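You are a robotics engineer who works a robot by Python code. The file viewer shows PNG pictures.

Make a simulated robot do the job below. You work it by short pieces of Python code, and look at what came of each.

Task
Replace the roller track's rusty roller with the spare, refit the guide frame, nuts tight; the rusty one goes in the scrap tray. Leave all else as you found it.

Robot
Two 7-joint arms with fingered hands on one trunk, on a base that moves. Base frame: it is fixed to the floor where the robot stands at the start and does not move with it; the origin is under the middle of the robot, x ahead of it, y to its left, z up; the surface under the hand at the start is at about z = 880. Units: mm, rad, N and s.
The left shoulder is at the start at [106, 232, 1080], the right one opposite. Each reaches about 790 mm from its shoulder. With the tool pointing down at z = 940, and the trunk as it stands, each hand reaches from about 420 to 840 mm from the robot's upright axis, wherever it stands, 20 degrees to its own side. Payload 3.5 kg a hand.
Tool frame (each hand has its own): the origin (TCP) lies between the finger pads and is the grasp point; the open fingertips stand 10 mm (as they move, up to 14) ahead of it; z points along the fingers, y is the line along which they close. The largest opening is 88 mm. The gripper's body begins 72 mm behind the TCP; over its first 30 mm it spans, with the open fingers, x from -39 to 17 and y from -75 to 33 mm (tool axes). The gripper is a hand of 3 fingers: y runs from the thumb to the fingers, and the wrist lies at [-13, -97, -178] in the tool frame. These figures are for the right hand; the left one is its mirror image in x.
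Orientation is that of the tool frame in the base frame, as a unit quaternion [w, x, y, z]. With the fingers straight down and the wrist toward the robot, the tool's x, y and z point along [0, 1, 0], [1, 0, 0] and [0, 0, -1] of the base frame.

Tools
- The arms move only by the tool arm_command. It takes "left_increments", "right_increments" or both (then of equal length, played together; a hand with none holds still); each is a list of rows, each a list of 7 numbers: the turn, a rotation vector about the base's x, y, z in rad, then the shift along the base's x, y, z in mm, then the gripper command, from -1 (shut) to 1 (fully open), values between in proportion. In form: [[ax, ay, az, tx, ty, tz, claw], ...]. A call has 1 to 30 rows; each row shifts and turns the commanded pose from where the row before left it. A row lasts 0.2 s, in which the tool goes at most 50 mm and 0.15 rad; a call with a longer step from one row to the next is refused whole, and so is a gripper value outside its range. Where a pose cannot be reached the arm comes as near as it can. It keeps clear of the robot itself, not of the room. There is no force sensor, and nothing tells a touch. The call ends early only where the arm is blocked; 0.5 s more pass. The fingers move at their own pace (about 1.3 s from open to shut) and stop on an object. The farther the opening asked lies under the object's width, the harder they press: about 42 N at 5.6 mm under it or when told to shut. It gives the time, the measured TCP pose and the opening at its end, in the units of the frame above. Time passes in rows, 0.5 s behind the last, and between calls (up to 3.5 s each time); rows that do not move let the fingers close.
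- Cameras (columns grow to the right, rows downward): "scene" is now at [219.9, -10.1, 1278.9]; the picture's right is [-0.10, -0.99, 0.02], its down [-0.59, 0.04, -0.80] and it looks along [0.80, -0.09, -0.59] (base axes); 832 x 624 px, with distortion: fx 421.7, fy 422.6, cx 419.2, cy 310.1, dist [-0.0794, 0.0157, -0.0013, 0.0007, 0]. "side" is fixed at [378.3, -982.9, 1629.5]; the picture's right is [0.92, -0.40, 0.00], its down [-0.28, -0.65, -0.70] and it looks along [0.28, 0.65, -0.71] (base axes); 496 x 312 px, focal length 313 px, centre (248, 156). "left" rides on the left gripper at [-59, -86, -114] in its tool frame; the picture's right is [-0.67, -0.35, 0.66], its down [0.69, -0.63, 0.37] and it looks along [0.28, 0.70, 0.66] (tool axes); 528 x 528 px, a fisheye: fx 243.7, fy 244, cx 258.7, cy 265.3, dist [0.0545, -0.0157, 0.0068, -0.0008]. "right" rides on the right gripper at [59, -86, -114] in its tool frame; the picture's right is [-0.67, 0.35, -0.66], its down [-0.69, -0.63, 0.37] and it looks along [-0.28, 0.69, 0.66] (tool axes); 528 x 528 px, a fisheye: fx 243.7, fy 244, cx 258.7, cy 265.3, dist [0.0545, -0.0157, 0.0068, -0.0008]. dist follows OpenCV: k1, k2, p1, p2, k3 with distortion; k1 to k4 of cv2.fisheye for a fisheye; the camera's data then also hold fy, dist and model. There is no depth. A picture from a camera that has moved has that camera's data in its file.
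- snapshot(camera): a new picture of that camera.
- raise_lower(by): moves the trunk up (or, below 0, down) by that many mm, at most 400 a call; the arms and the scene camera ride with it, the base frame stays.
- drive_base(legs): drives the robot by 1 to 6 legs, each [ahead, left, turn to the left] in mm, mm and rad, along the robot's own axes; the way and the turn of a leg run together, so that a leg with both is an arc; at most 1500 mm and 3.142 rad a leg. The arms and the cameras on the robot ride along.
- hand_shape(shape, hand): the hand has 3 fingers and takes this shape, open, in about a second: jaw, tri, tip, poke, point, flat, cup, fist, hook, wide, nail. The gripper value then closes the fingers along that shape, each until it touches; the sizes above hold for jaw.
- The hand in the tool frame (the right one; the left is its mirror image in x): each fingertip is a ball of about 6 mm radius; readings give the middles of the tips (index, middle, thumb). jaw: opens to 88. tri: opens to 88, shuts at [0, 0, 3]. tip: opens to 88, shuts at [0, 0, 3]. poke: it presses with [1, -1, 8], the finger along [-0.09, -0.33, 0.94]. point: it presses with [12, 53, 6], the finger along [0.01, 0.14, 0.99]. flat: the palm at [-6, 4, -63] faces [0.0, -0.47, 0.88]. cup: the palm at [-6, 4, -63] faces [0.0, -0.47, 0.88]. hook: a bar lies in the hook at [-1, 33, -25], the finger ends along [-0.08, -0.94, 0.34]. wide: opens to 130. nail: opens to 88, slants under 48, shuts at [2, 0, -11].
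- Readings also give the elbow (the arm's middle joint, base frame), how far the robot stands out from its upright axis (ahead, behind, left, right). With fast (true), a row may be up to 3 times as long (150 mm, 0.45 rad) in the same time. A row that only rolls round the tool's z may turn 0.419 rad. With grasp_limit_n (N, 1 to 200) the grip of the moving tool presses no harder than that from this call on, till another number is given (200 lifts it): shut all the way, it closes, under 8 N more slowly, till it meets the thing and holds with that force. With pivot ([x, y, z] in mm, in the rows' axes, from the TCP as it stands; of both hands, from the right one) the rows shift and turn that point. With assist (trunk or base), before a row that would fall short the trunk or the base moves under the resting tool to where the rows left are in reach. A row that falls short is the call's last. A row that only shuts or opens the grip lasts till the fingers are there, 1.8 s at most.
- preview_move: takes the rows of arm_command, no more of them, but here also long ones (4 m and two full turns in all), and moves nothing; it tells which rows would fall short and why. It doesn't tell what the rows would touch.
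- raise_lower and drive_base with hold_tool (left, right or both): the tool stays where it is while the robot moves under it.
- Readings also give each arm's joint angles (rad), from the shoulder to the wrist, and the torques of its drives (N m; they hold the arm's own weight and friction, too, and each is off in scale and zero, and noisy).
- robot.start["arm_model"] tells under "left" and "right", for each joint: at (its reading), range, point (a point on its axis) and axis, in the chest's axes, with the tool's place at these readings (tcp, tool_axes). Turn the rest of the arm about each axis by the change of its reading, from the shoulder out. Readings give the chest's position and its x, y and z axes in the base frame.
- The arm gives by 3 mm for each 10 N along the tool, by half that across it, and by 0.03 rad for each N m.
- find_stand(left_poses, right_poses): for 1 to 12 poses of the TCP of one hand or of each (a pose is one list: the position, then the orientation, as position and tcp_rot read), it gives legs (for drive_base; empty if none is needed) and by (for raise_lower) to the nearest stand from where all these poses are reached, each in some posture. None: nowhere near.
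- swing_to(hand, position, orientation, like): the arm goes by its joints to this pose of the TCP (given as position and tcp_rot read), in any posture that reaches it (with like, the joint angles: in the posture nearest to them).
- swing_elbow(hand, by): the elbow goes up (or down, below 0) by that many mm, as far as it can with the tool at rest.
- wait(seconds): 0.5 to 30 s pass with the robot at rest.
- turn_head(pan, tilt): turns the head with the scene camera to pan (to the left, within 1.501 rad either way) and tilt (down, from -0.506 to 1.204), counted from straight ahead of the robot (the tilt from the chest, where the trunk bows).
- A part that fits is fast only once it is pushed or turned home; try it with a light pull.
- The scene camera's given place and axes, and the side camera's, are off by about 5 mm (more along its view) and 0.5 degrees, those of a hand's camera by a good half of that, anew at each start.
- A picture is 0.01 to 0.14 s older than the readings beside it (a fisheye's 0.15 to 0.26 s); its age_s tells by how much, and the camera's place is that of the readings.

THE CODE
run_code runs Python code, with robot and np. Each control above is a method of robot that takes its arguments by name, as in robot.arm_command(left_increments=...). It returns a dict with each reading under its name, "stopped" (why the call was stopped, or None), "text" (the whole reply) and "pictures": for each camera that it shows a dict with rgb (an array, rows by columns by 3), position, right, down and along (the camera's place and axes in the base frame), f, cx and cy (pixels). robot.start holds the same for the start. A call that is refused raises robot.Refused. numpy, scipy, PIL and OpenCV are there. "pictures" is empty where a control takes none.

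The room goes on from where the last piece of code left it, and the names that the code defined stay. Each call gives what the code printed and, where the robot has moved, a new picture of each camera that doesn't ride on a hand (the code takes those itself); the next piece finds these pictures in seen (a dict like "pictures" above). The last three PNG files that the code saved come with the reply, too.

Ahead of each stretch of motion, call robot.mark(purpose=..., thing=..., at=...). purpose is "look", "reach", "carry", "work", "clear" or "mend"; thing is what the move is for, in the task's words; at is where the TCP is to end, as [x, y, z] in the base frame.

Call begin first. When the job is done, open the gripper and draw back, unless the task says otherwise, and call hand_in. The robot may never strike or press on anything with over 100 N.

Request:
begin()

```text
The code runs in /workdir/runs/start0.
time_s: 0.0
left_position: [519.0, 175.2, 1126.6]
left_tcp_rot: [0.0, 0.707, 0.708, -0.001]
left_finger_gap: 87.7
left_shape: jaw
left_fingertips: [[-5.1, 49.0, 1.1], [9.4, 50.0, 2.4], [-0.3, -49.4, 2.0]]
left_joint angles: [1.977, 1.262, -0.974, 1.908, 2.176, -2.066, 1.791]
left_joint torques: [15.51, 3.04, 5.41, -3.62, -0.38, 0.13, 0.03]
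left_elbow: [310.4, 427.7, 1191.4]
right_position: [477.3, -268.0, 1156.9]
right_tcp_rot: [0.0, 0.707, 0.707, -0.001]
right_finger_gap: 87.4
right_shape: jaw
right_fingertips: [[5.2, 48.6, 2.1], [-8.7, 49.9, 3.1], [-0.3, -49.6, 1.2]]
right_joint angles: [1.953, 1.56, -0.89, 1.953, -2.197, 2.061, -2.946]
right_joint torques: [8.98, 1.81, 3.97, -2.55, -0.19, -0.34, 0.01]
right_elbow: [235.0, -483.2, 1190.8]
trunk travel left (down, up): [-150.0, 305.0]
robot x, y, heading: [1.2, 0.4, 0.0]
stands out: [582.0, 234.0, 495.0, 549.0]
chest position: [47.1, -1.3, 1066.5]
chest axes: [[0.9694, 0.0001, -0.2454], [0.0, 1.0, 0.0003], [0.2454, -0.0003, 0.9694]]
head pan, tilt: [-0.101, 0.389]
at 0 s; pictures: scene, side
```

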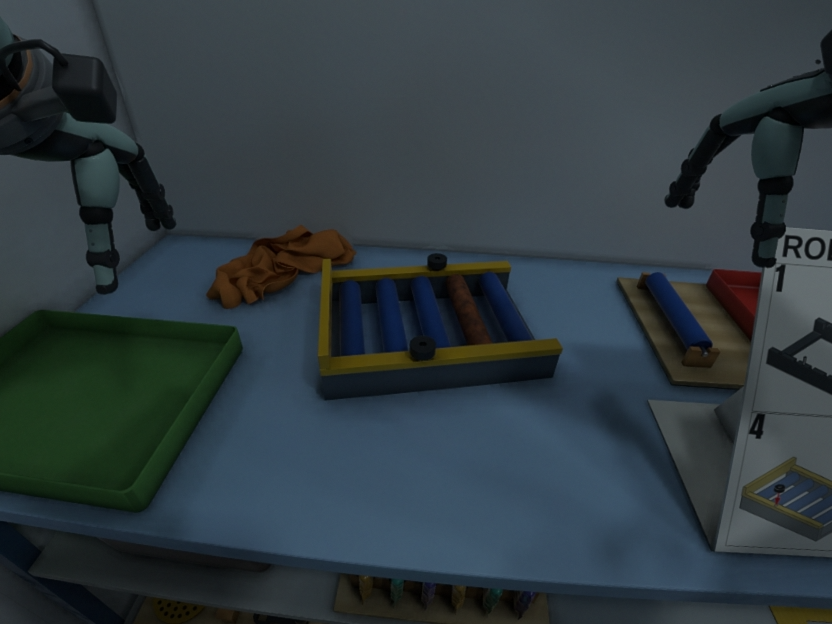

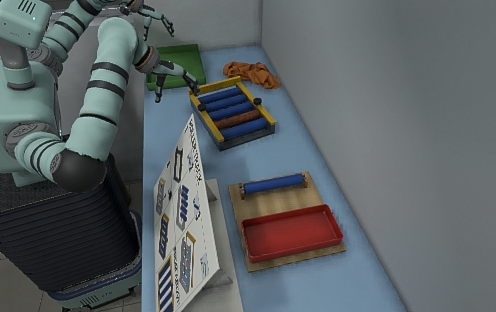

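```python
from PIL import Image
import cv2, os
print(robot.start.keys())
for k,v in robot.start.items():
    if k not in('pictures','text'): print(k,v)
P=robot.start['pictures']
for c in P:
    print(c,{k:v for k,v in P[c].items() if k!='rgb'})
def save(p,name,box=None,s=1,gain=1.0,gam=1.0):
    a=p['rgb'] if isinstance(p,dict) else p
    if box: a=a[box[1]:box[3],box[0]:box[2]]
    a=cv2.resize(a,None,fx=s,fy=s,interpolation=cv2.INTER_CUBIC)
    a=(np.clip((a/255.*gain),0,1)**gam*255).astype(np.uint8)
    Image.fromarray(a).save(name)
save(P['scene'],'a.png',(290,220,600,420),4,1.6,0.8)
save(P['side'],'b.png',(120,40,380,312),4,1.1)
save(P['scene'],'c.png',(590,200,832,570),3,1.6,0.8)
```

```text
dict_keys(['stopped', 'text', 'time_s', 'left_position', 'left_tcp_rot', 'left_finger_gap', 'left_shape', 'left_fingertips', 'left_joint angles', 'left_joint torques', 'left_elbow', 'right_position', 'right_tcp_rot', 'right_finger_gap', 'right_shape', 'right_fingertips', 'right_joint angles', 'right_joint torques', 'right_elbow', 'trunk travel left (down, up)', 'robot x, y, heading', 'stands out', 'chest position', 'chest axes', 'head pan, tilt', 'pictures', 'arm_model'])
stopped None
time_s 0.0
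left_position [519.0, 175.2, 1126.6]
left_tcp_rot [0.0, 0.707, 0.708, -0.001]
left_finger_gap 87.7
left_shape jaw
left_fingertips [[-5.1, 49.0, 1.1], [9.4, 50.0, 2.4], [-0.3, -49.4, 2.0]]
left_joint angles [1.977, 1.262, -0.974, 1.908, 2.176, -2.066, 1.791]
left_joint torques [15.51, 3.04, 5.41, -3.62, -0.38, 0.13, 0.03]
left_elbow [310.4, 427.7, 1191.4]
right_position [477.3, -268.0, 1156.9]
right_tcp_rot [0.0, 0.707, 0.707, -0.001]
right_finger_gap 87.4
right_shape jaw
right_fingertips [[5.2, 48.6, 2.1], [-8.7, 49.9, 3.1], [-0.3, -49.6, 1.2]]
right_joint angles [1.953, 1.56, -0.89, 1.953, -2.197, 2.061, -2.946]
right_joint torques [8.98, 1.81, 3.97, -2.55, -0.19, -0.34, 0.01]
right_elbow [235.0, -483.2, 1190.8]
trunk travel left (down, up) [-150.0, 305.0]
robot x, y, heading [1.2, 0.4, 0.0]
stands out [582.0, 234.0, 495.0, 549.0]
chest position [47.1, -1.3, 1066.5]
chest axes [[0.9694, 0.0001, -0.2454], [0.0, 1.0, 0.0003], [0.2454, -0.0003, 0.9694]]
head pan, tilt [-0.101, 0.389]
arm_model {'left': {'at': [1.97728, 1.26187, -0.97459, 1.90747, 2.17625, -2.06577, 1.79018], 'range': [[-1.15192, 2.96706], [-0.40143, 2.56563], [-2.56563, 2.56563], [0.03491, 2.51327], [-2.86234, 2.86234], [-2.86234, 2.86234], [-3.00197, 3.00197]], 'point': [[35.8, 173.4, 0.4], [54.0, 232.5, 27.0], [101.3, 297.3, 68.6], [223.2, 428.7, 183.3], [259.9, 361.0, 240.5], [299.5, 189.5, 323.0], [342.5, 189.5, 288.7]], 'axis': [[0.001, -0.9554, -0.2952], [-0.3988, -0.2711, 0.8761], [-0.5237, -0.7169, -0.4602], [0.7527, -0.1363, -0.6441], [-0.2036, 0.8822, -0.4246], [-0.9186, 0.1875, -0.348], [-0.781, 0.0001, 0.6245]], 'slides': [False, False, False, False, False, False, False], 'tcp': [437.5, 176.8, 174.8], 'tool_axes': [[-0.0007, 1.0, -0.001], [0.9688, 0.0009, 0.248], [0.2479, -0.0008, -0.9688]]}, 'right':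 {'at': [1.9539, 1.55945, -0.88959, 1.95267, -2.19772, 2.06123, -2.94612], 'range': [[-1.15192, 2.96706], [-0.40143, 2.56563], [-2.56563, 2.56563], [0.03491, 2.51327], [-2.86234, 2.86234], [-2.86234, 2.86234], [-3.00197, 3.00197]], 'point': [[35.8, -172.7, 0.5], [54.1, -232.0, 26.8], [79.7, -311.1, 62.2], [152.2, -481.7, 166.6], [192.9, -429.2, 235.8], [253.3, -278.9, 343.2], [296.2, -278.9, 308.9]], 'axis': [[-0.0012, -0.9552, 0.2958], [0.3771, -0.2744, -0.8846], [0.2826, -0.8755, 0.392], [-0.8483, -0.0373, 0.5282], [0.3102, 0.7734, 0.5529], [0.2852, 0.8496, -0.4437], [0.7808, 0.0003, -0.6248]], 'slides': [False, False, False, False, False, False, False], 'tcp': [391.1, -266.1, 194.9], 'tool_axes': [[-0.0003, 1.0, 0.0], [0.9689, 0.0003, 0.2476], [0.2476, 0.0001, -0.9689]]}}
scene {'position': array([ 219.9,  -10.1, 1278.9]), 'right': array([-0.0979, -0.9949,  0.0245]), 'down': array([-0.5935,  0.0386, -0.8039]), 'along': array([ 0.7989, -0.0932, -0.5942]), 'f': 421.7, 'cx': 419.2, 'cy': 310.1, 'fy': 422.6, 'dist': array([-0.0794,  0.0157, -0.0013,  0.0007,  0.    ]), 'model': 'radial', 'age_s': 0.129}
right {'position': array([ 393.6, -207.4, 1272.6]), 'right': array([ 0.3486, -0.671 ,  0.6544]), 'down': array([-0.631 , -0.6842, -0.3655]), 'along': array([ 0.693 , -0.2856, -0.6619]), 'f': 243.7, 'cx': 258.7, 'cy': 265.3, 'fy': 244.0, 'dist': array([ 0.0545, -0.0157,  0.0068, -0.0008]), 'model': 'fisheye', 'age_s': 0.244}
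left {'position': array([ 433.1,  116.9, 1242.3]), 'right': array([-0.3498, -0.6688, -0.656 ]), 'down': array([-0.6297,  0.6863, -0.3639]), 'along': array([ 0.6936,  0.2858, -0.6613]), 'f': 243.7, 'cx': 258.7, 'cy': 265.3, 'fy': 244.0, 'dist': array([ 0.0545, -0.0157,  0.0068, -0.0008]), 'model': 'fisheye', 'age_s': 0.243}
side {'position': array([ 378.3, -982.9, 1629.5]), 'right': array([ 0.9176, -0.3974,  0.    ]), 'down': array([-0.2825, -0.6523, -0.7033]), 'along': array([ 0.2795,  0.6454, -0.7109]), 'f': 313.1, 'cx': 248.0, 'cy': 156.0, 'age_s': 0.11}
at 0 s; pictures: a.png, b.png, c.png
```

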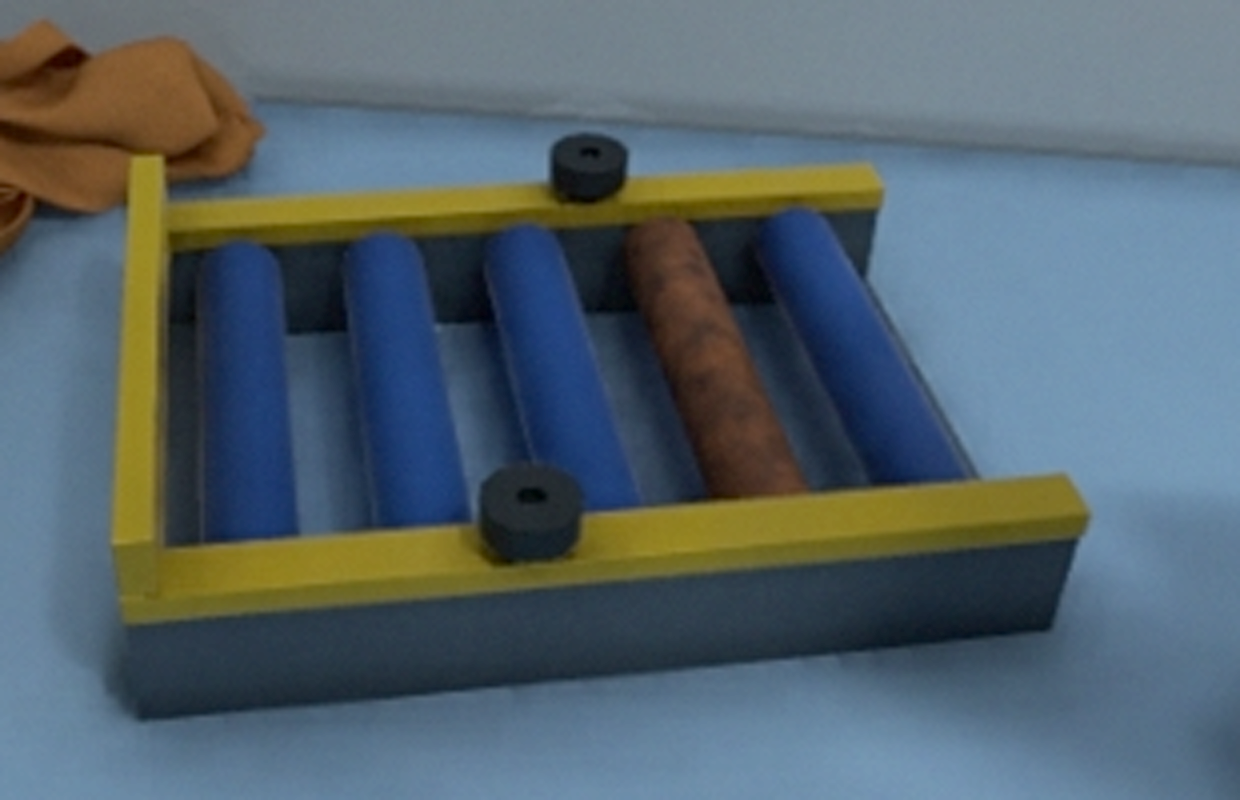

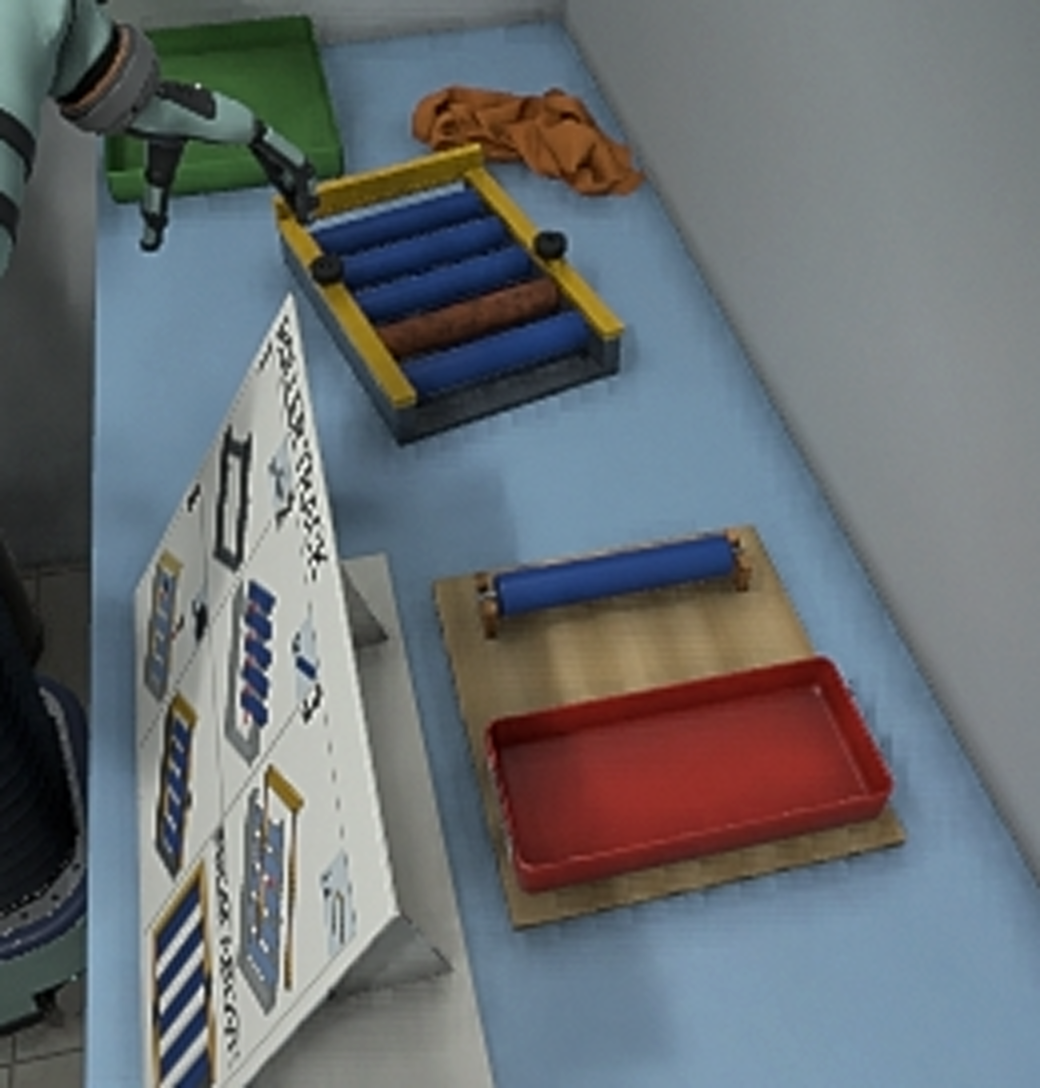

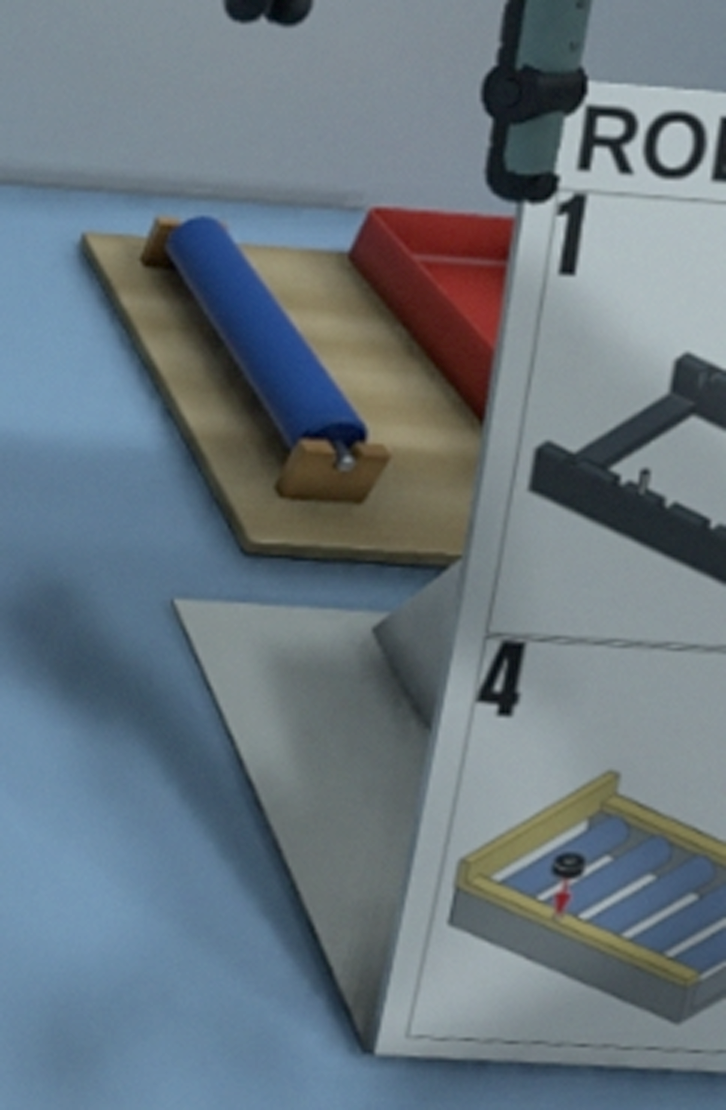

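```python
save(P['left'],'a.png',None,2,1.4,0.8)
save(P['right'],'b.png',None,2,1.4,0.8)
```

```text
at 0 s; pictures: a.png, b.png
```

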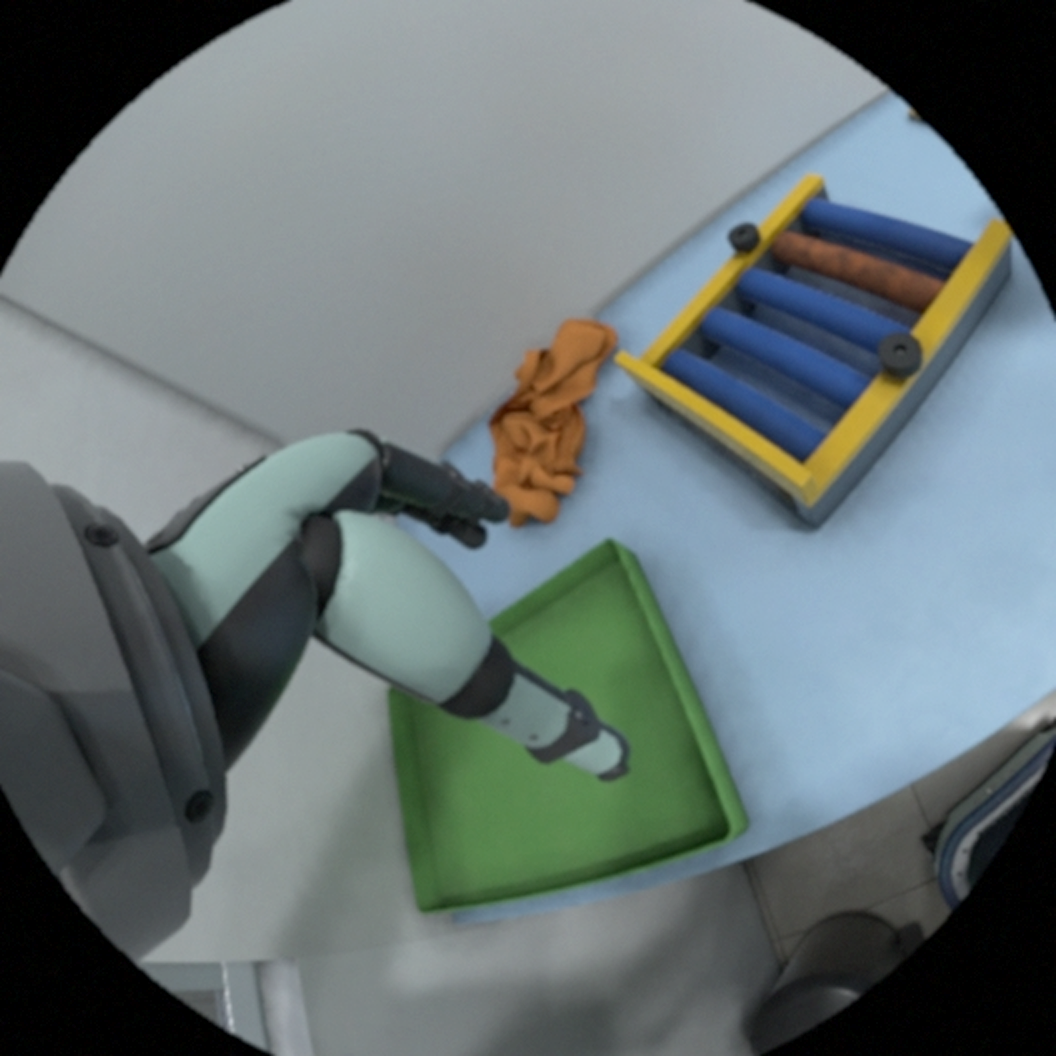

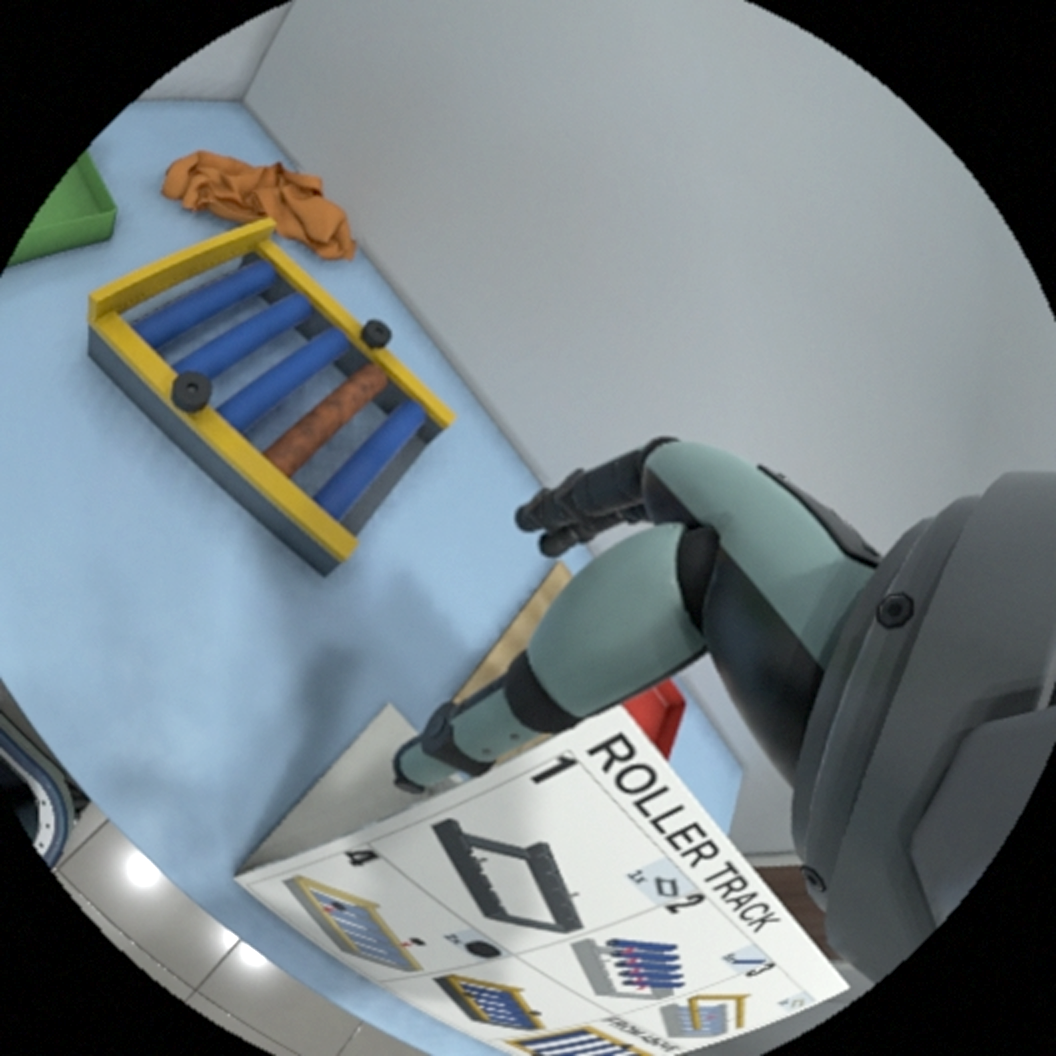

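```python
robot.mark(purpose="look", thing="instruction card of the roller track", at=[477,-268,1157])
r=robot.turn_head(pan=-0.9,tilt=0.45)
print(r['text'])
S1=robot.snapshot(camera='scene')['pictures']['scene']
save(S1,'a.png',None,2,1.5,0.8)
```

```text
time_s: 1.5
left_position: [518.8, 175.0, 1126.5]
left_tcp_rot: [0.0, 0.707, 0.708, -0.001]
left_finger_gap: 87.7
left_shape: jaw
left_fingertips: [[-5.1, 49.0, 1.1], [9.4, 50.0, 2.4], [-0.3, -49.4, 2.0]]
left_joint angles: [1.979, 1.262, -0.976, 1.908, 2.178, -2.066, 1.791]
left_joint torques: [15.38, 2.8, 5.45, -3.26, -0.43, 0.13, 0.04]
left_elbow: [310.4, 427.7, 1191.4]
right_position: [477.0, -268.2, 1156.9]
right_tcp_rot: [-0.001, 0.707, 0.707, -0.001]
right_finger_gap: 87.4
right_shape: jaw
right_fingertips: [[5.2, 48.6, 2.1], [-8.7, 49.9, 3.1], [-0.3, -49.6, 1.2]]
right_joint angles: [1.953, 1.56, -0.89, 1.953, -2.197, 2.061, -2.946]
right_joint torques: [9.27, 1.3, 3.88, -2.56, -0.18, -0.33, 0.03]
right_elbow: [235.0, -483.2, 1190.8]
trunk travel left (down, up): [-150.0, 305.0]
robot x, y, heading: [1.2, 0.4, 0.0]
stands out: [582.0, 234.0, 495.0, 549.0]
chest position: [47.1, -1.4, 1066.5]
chest axes: [[0.9694, 0.0001, -0.2454], [0.0, 1.0, 0.0004], [0.2454, -0.0003, 0.9694]]
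head pan, tilt: [-0.899, 0.45]
at 2 s; pictures: scene, side, a.png
```

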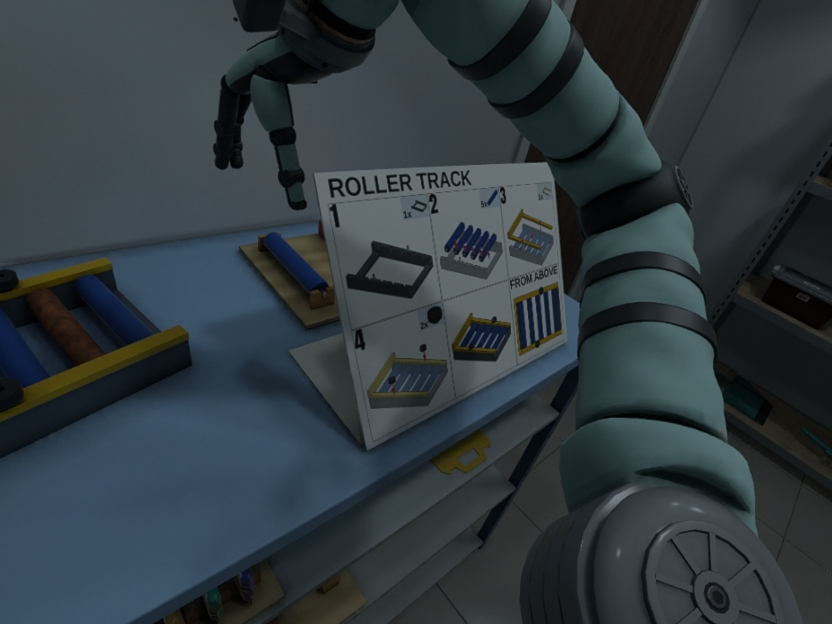

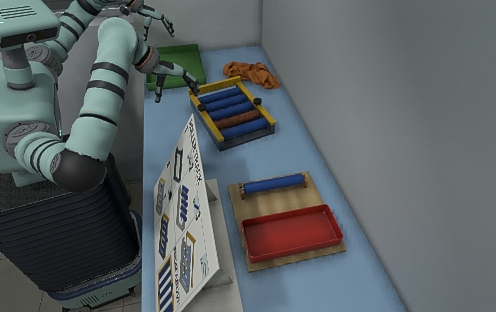

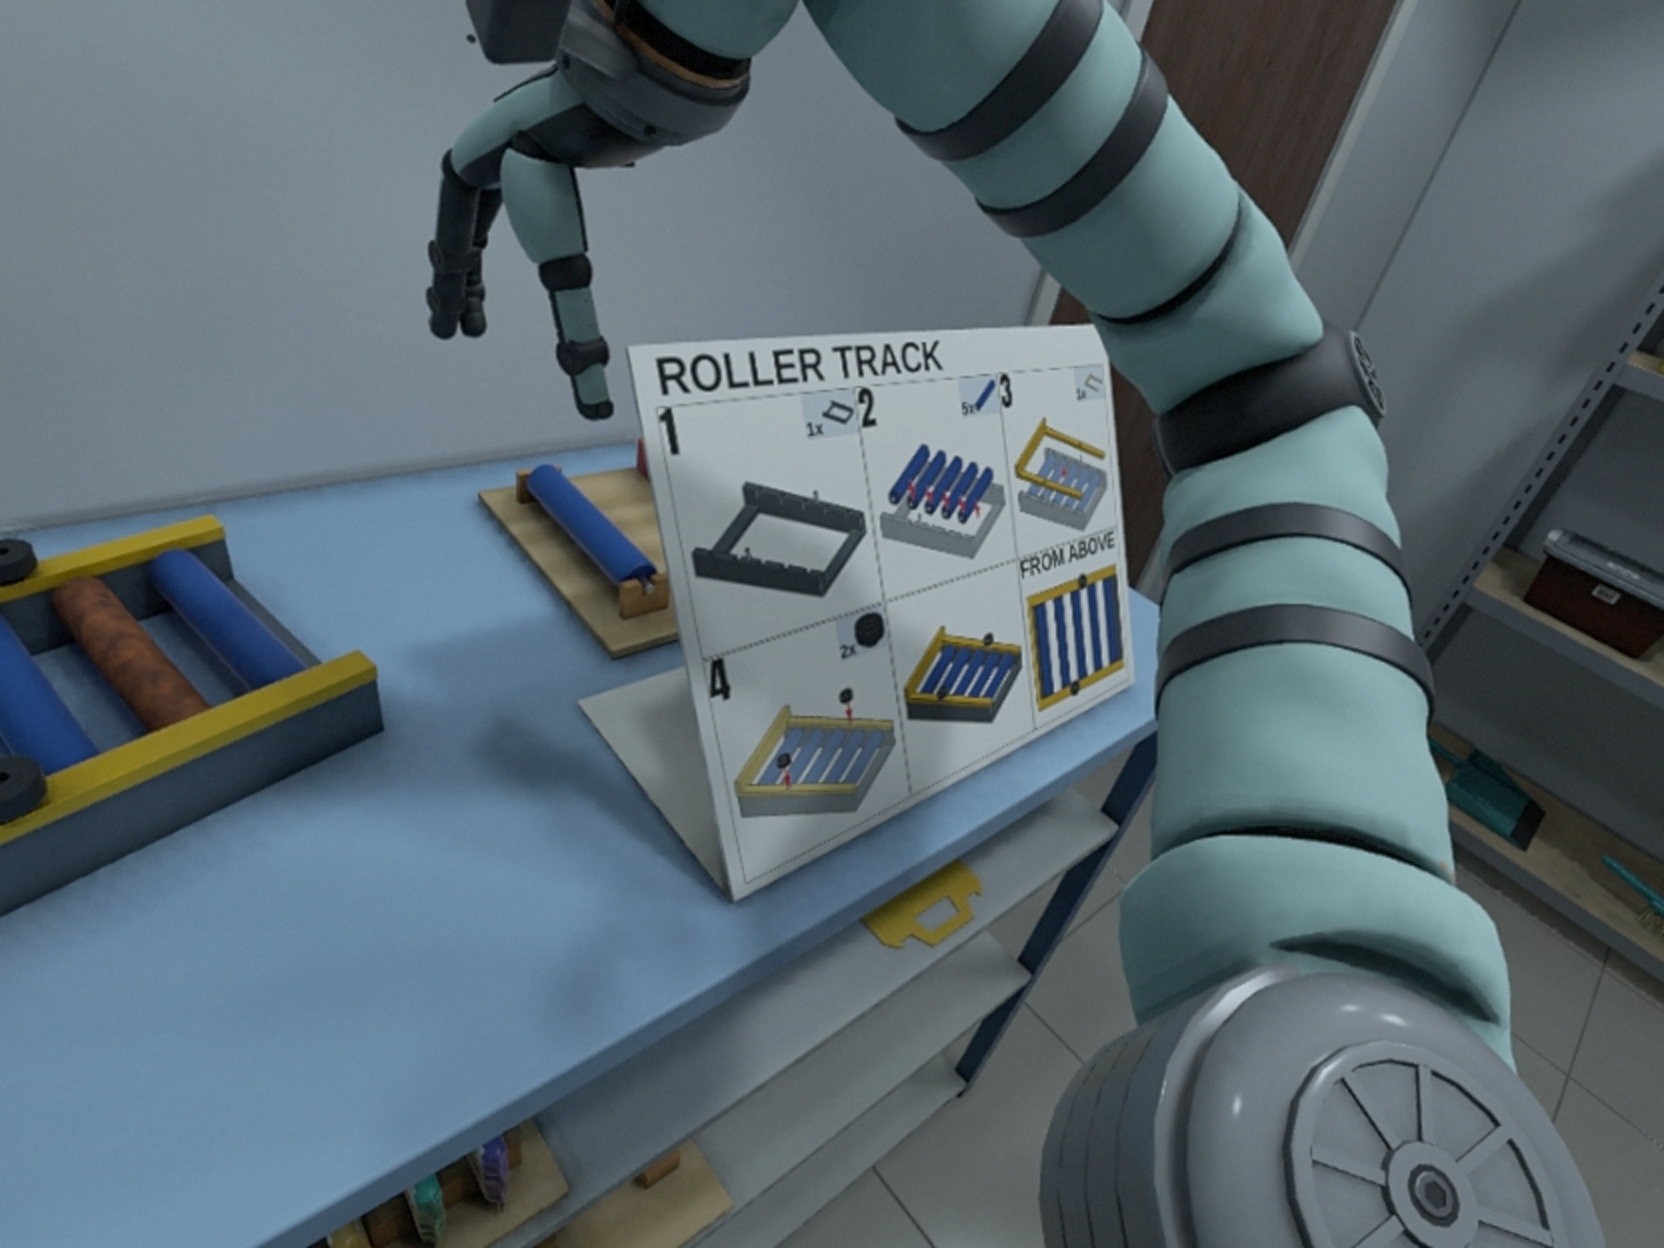

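```python
from scipy.spatial.transform import Rotation as Rot
from scipy.optimize import least_squares
def snap(cam,n=1):
    ps=[robot.snapshot(camera=cam)['pictures'][cam] for i in range(n)]
    p=dict(ps[-1]); p['rgb']=np.mean([q['rgb'].astype(np.float32) for q in ps],0)
    return p
def Kof(p): return np.array([[p['f'],0,p['cx']],[0,p.get('fy',p['f']),p['cy']],[0,0,1.]])
def Rof(p): return np.array([p['right'],p['down'],p['along']],float)
def proj(p,X):
    X=np.atleast_2d(np.array(X,float)); Xc=(X-p['position'])@Rof(p).T
    K=Kof(p); m=p.get('model')
    if m=='fisheye':
        r=np.hypot(Xc[:,0],Xc[:,1]); th=np.arctan2(r,Xc[:,2]); k=p['dist']
        td=th*(1+k[0]*th**2+k[1]*th**4+k[2]*th**6+k[3]*th**8)
        u=np.stack([td*Xc[:,0]/np.maximum(r,1e-9),td*Xc[:,1]/np.maximum(r,1e-9)],1)
    else:
        u=Xc[:,:2]/Xc[:,2:]
        if m=='radial':
            k1,k2,p1,p2,k3=p['dist']; x,y=u.T; r2=x*x+y*y; f=1+k1*r2+k2*r2**2+k3*r2**3
            u=np.stack([x*f+2*p1*x*y+p2*(r2+2*x*x),y*f+p1*(r2+2*y*y)+2*p2*x*y],1)
    return u*[K[0,0],K[1,1]]+[K[0,2],K[1,2]]
def ray(p,uv):
    K=Kof(p); m=p.get('model'); u=(np.array(uv,float)-[K[0,2],K[1,2]])/[K[0,0],K[1,1]]
    if m=='fisheye':
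        td=np.hypot(*u); th=td; k=p['dist']
        for i in range(30): th=td/(1+k[0]*th**2+k[1]*th**4+k[2]*th**6+k[3]*th**8)
        d=np.array([*(u/max(td,1e-9)*np.sin(th)),np.cos(th)])
    elif m=='radial':
        q=cv2.undistortPointsIter(np.array([[uv]],float),K,np.array(p['dist'],float),None,None,(3,100,1e-9))[0,0]; d=np.array([q[0],q[1],1])
    else: d=np.array([u[0],u[1],1])
    d=d@Rof(p); return d/np.linalg.norm(d)
def onz(p,uv,z):
    d=ray(p,uv); return p['position']+d*(z-p['position'][2])/d[2]
def tri(*obs):
    A=np.zeros((3,3));b=np.zeros(3)
    for p,uv in obs:
        d=ray(p,uv); M=np.eye(3)-np.outer(d,d); A+=M; b+=M@p['position']
    X=np.linalg.solve(A,b)
    return X,[np.round(proj(p,X)[0]-uv,1) for p,uv in obs]
def crop(p,name,box,s,gain=1.4,gam=0.8,marks=None,lines=None,step=10):
    a=p['rgb'][box[1]:box[3],box[0]:box[2]].astype(np.float32)
    a=cv2.resize(a,None,fx=s,fy=s,interpolation=cv2.INTER_CUBIC)
    a=(np.clip((a/255.*gain),0,1)**gam*255).astype(np.uint8).copy()
    T=lambda uv:(int(round((uv[0]-box[0]+.5)*s-.5)),int(round((uv[1]-box[1]+.5)*s-.5)))
    for x in range((box[0]//step+1)*step,box[2],step):
        X=T((x,0))[0]; cv2.line(a,(X,0),(X,8),(255,255,0),1); cv2.putText(a,str(x),(X-12,20),0,0.38,(255,255,0),1)
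    for y in range((box[1]//step+1)*step,box[3],step):
        Y=T((0,y))[1]; cv2.line(a,(0,Y),(8,Y),(255,255,0),1); cv2.putText(a,str(y),(10,Y+4),0,0.38,(255,255,0),1)
    if marks is not None:
        for uv in proj(p,marks): cv2.drawMarker(a,T(uv),(255,0,0),cv2.MARKER_CROSS,9,1)
    if lines is not None:
        for L in lines:
            L=np.array(L,float); 
            pts=np.concatenate([np.linspace(L[i],L[i+1],8) for i in range(len(L)-1)])
            uv=np.array([T(q) for q in proj(p,pts)],np.int32); cv2.polylines(a,[uv],False,(255,0,255),1,cv2.LINE_AA)
    Image.fromarray(a).save(name)
np.set_printoptions(precision=2,suppress=True)
S1=snap('scene',6); S0=P['scene']; L0=snap('left',6); R0=snap('right',6); D0=snap('side',6)
crop(S1,'a.png',(320,170,580,430),5,1.7,step=20)
crop(L0,'b.png',(290,70,520,280),6,1.2,step=10)
crop(R0,'c.png',(30,90,240,300),6,1.2,step=10)
```

```text
at 2 s; pictures: a.png, b.png, c.png
```

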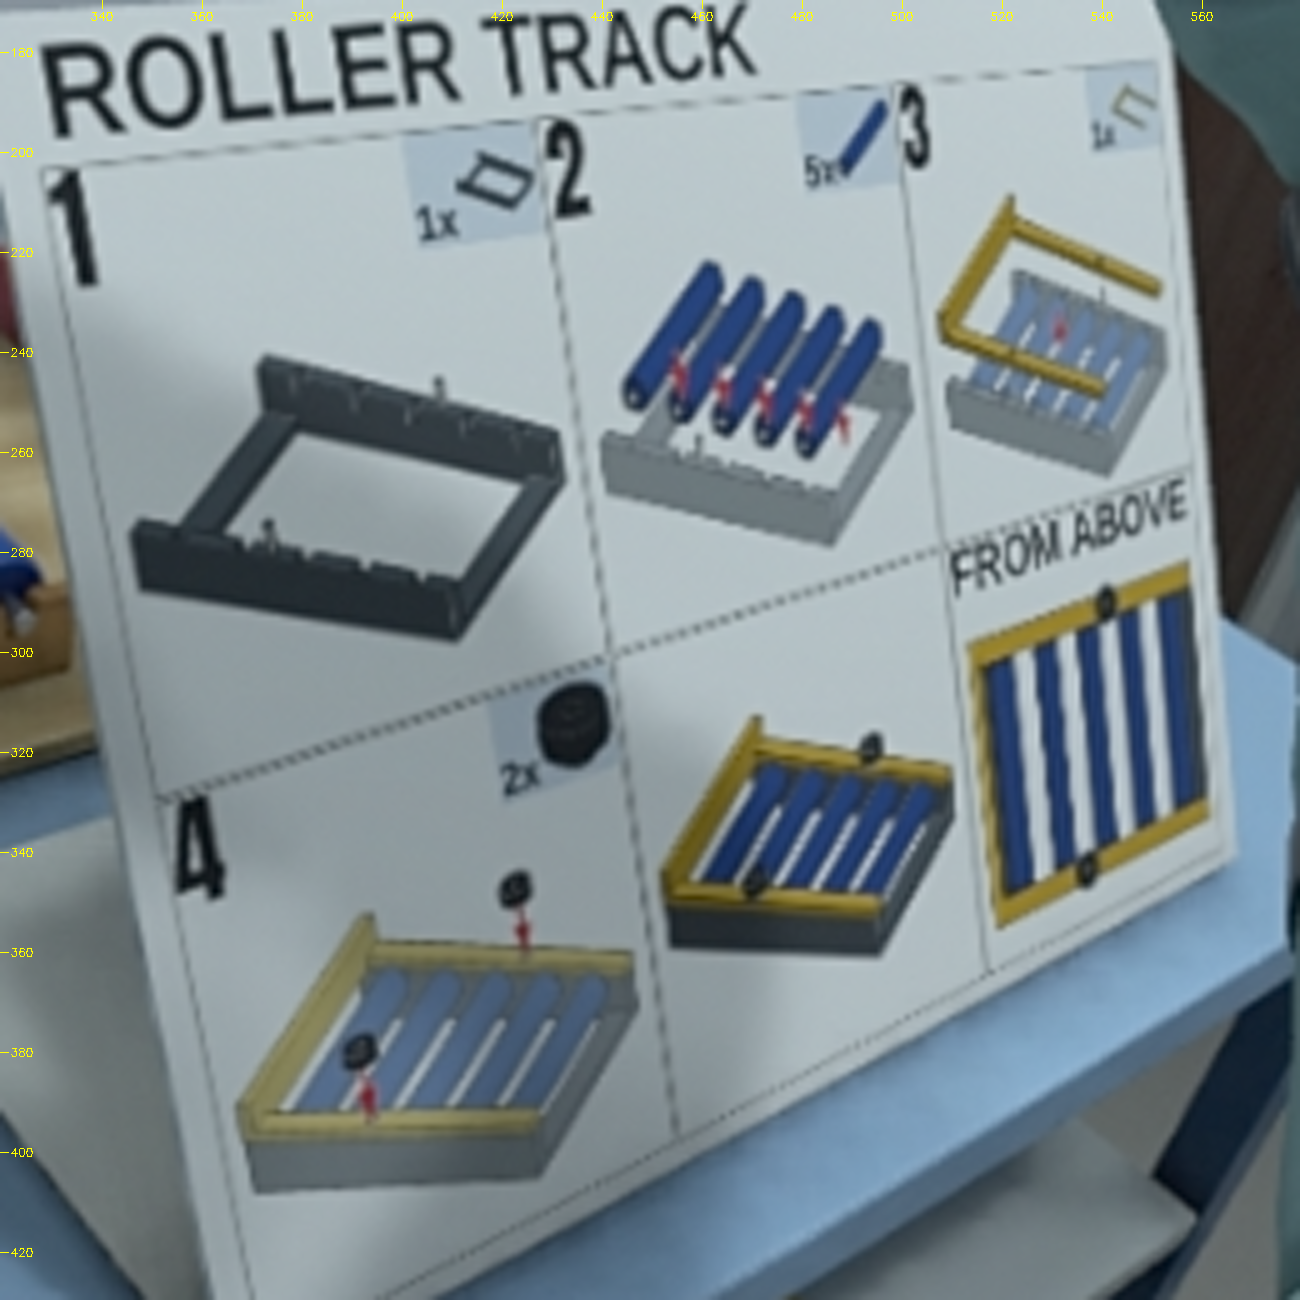

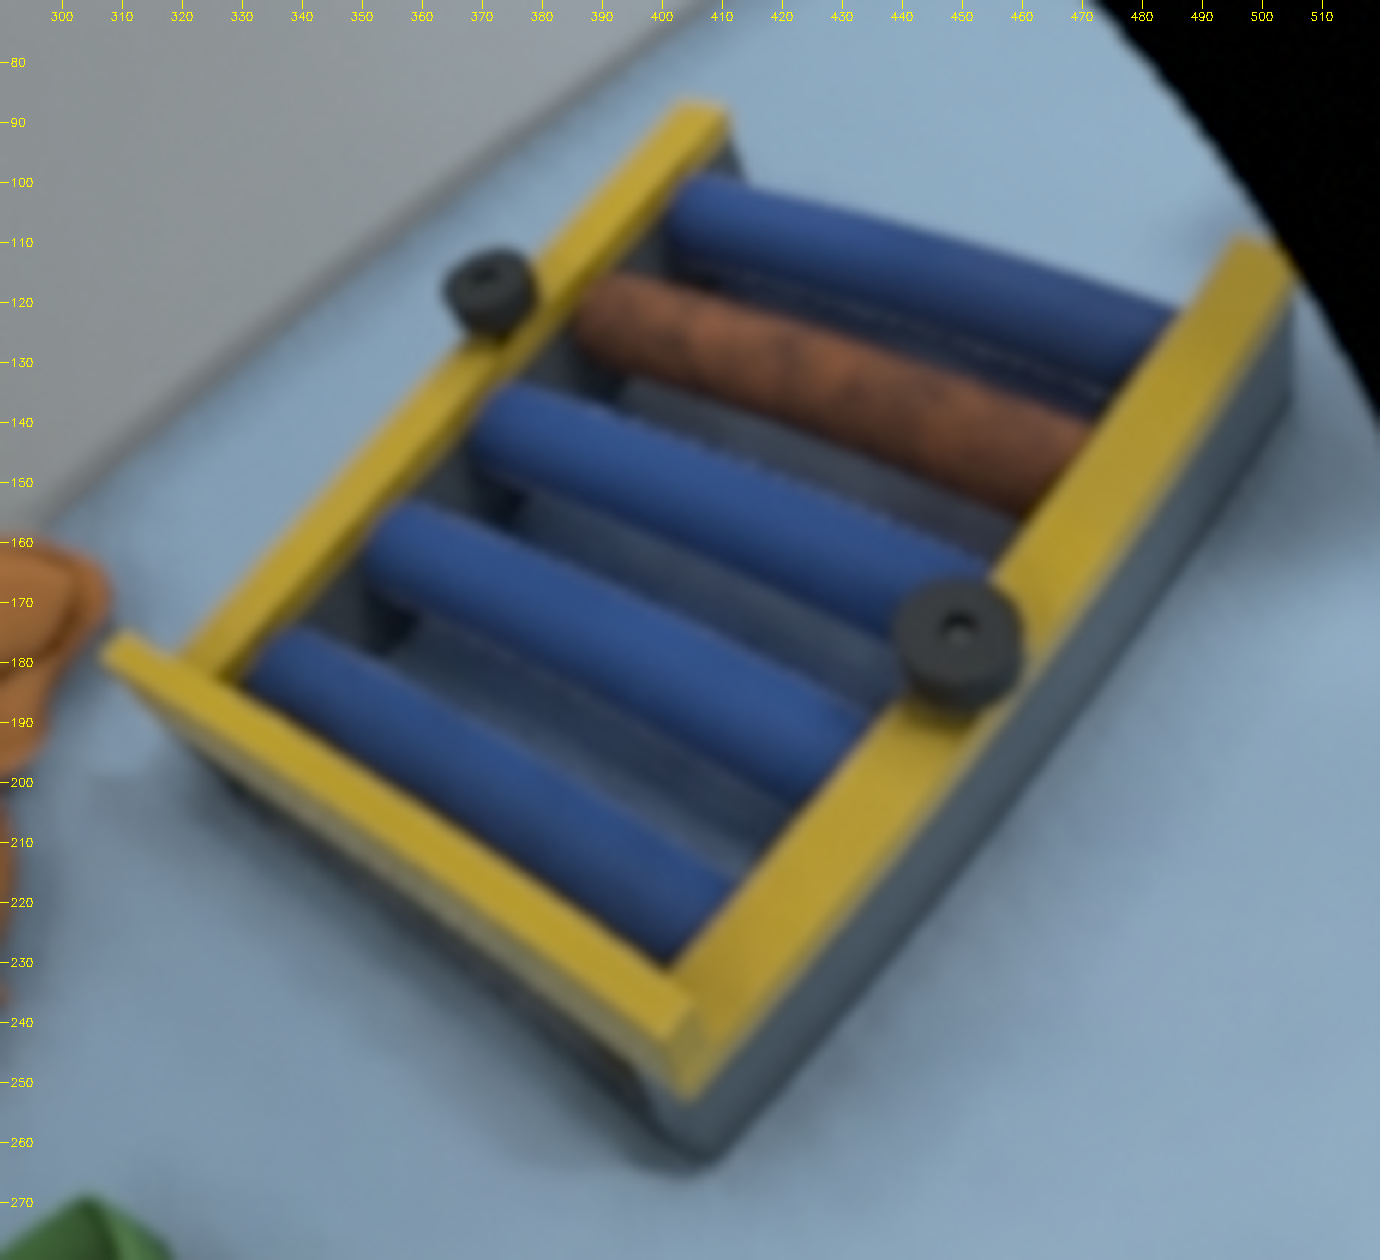

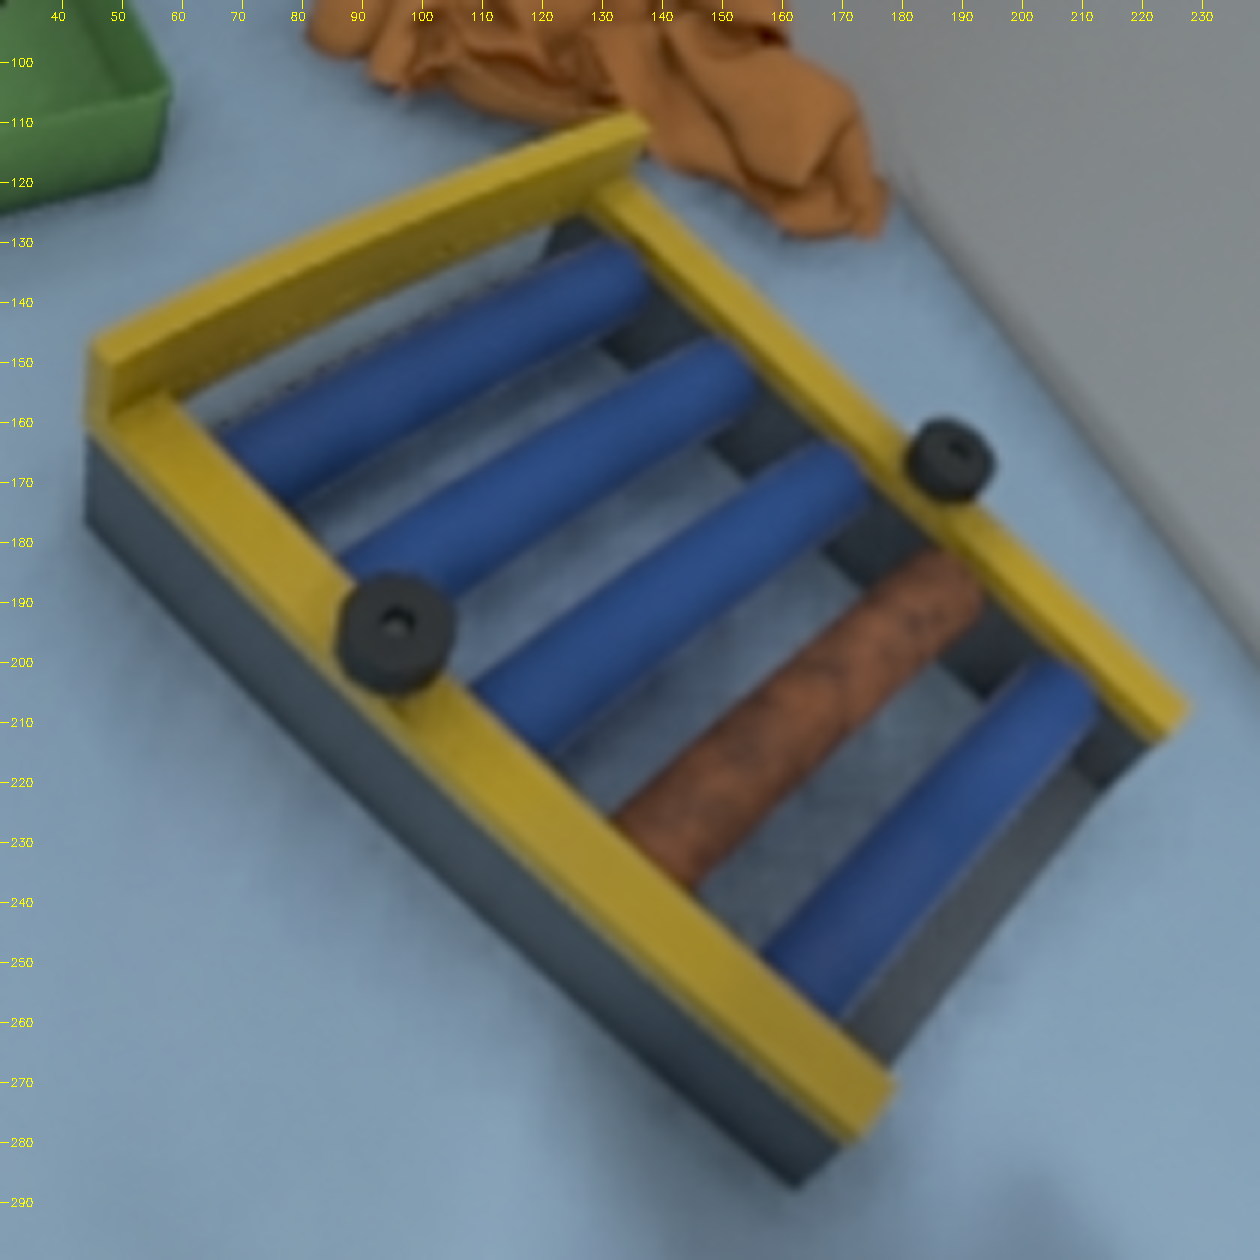

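```python
crop(S0,'a.png',(310,245,570,405),5,1.8,step=10)
crop(S1,'b.png',(0,220,345,470),4,1.8,step=20)
crop(D0,'c.png',(180,70,355,280),6,1.1,step=10)
```

```text
at 2 s; pictures: a.png, b.png, c.png
```

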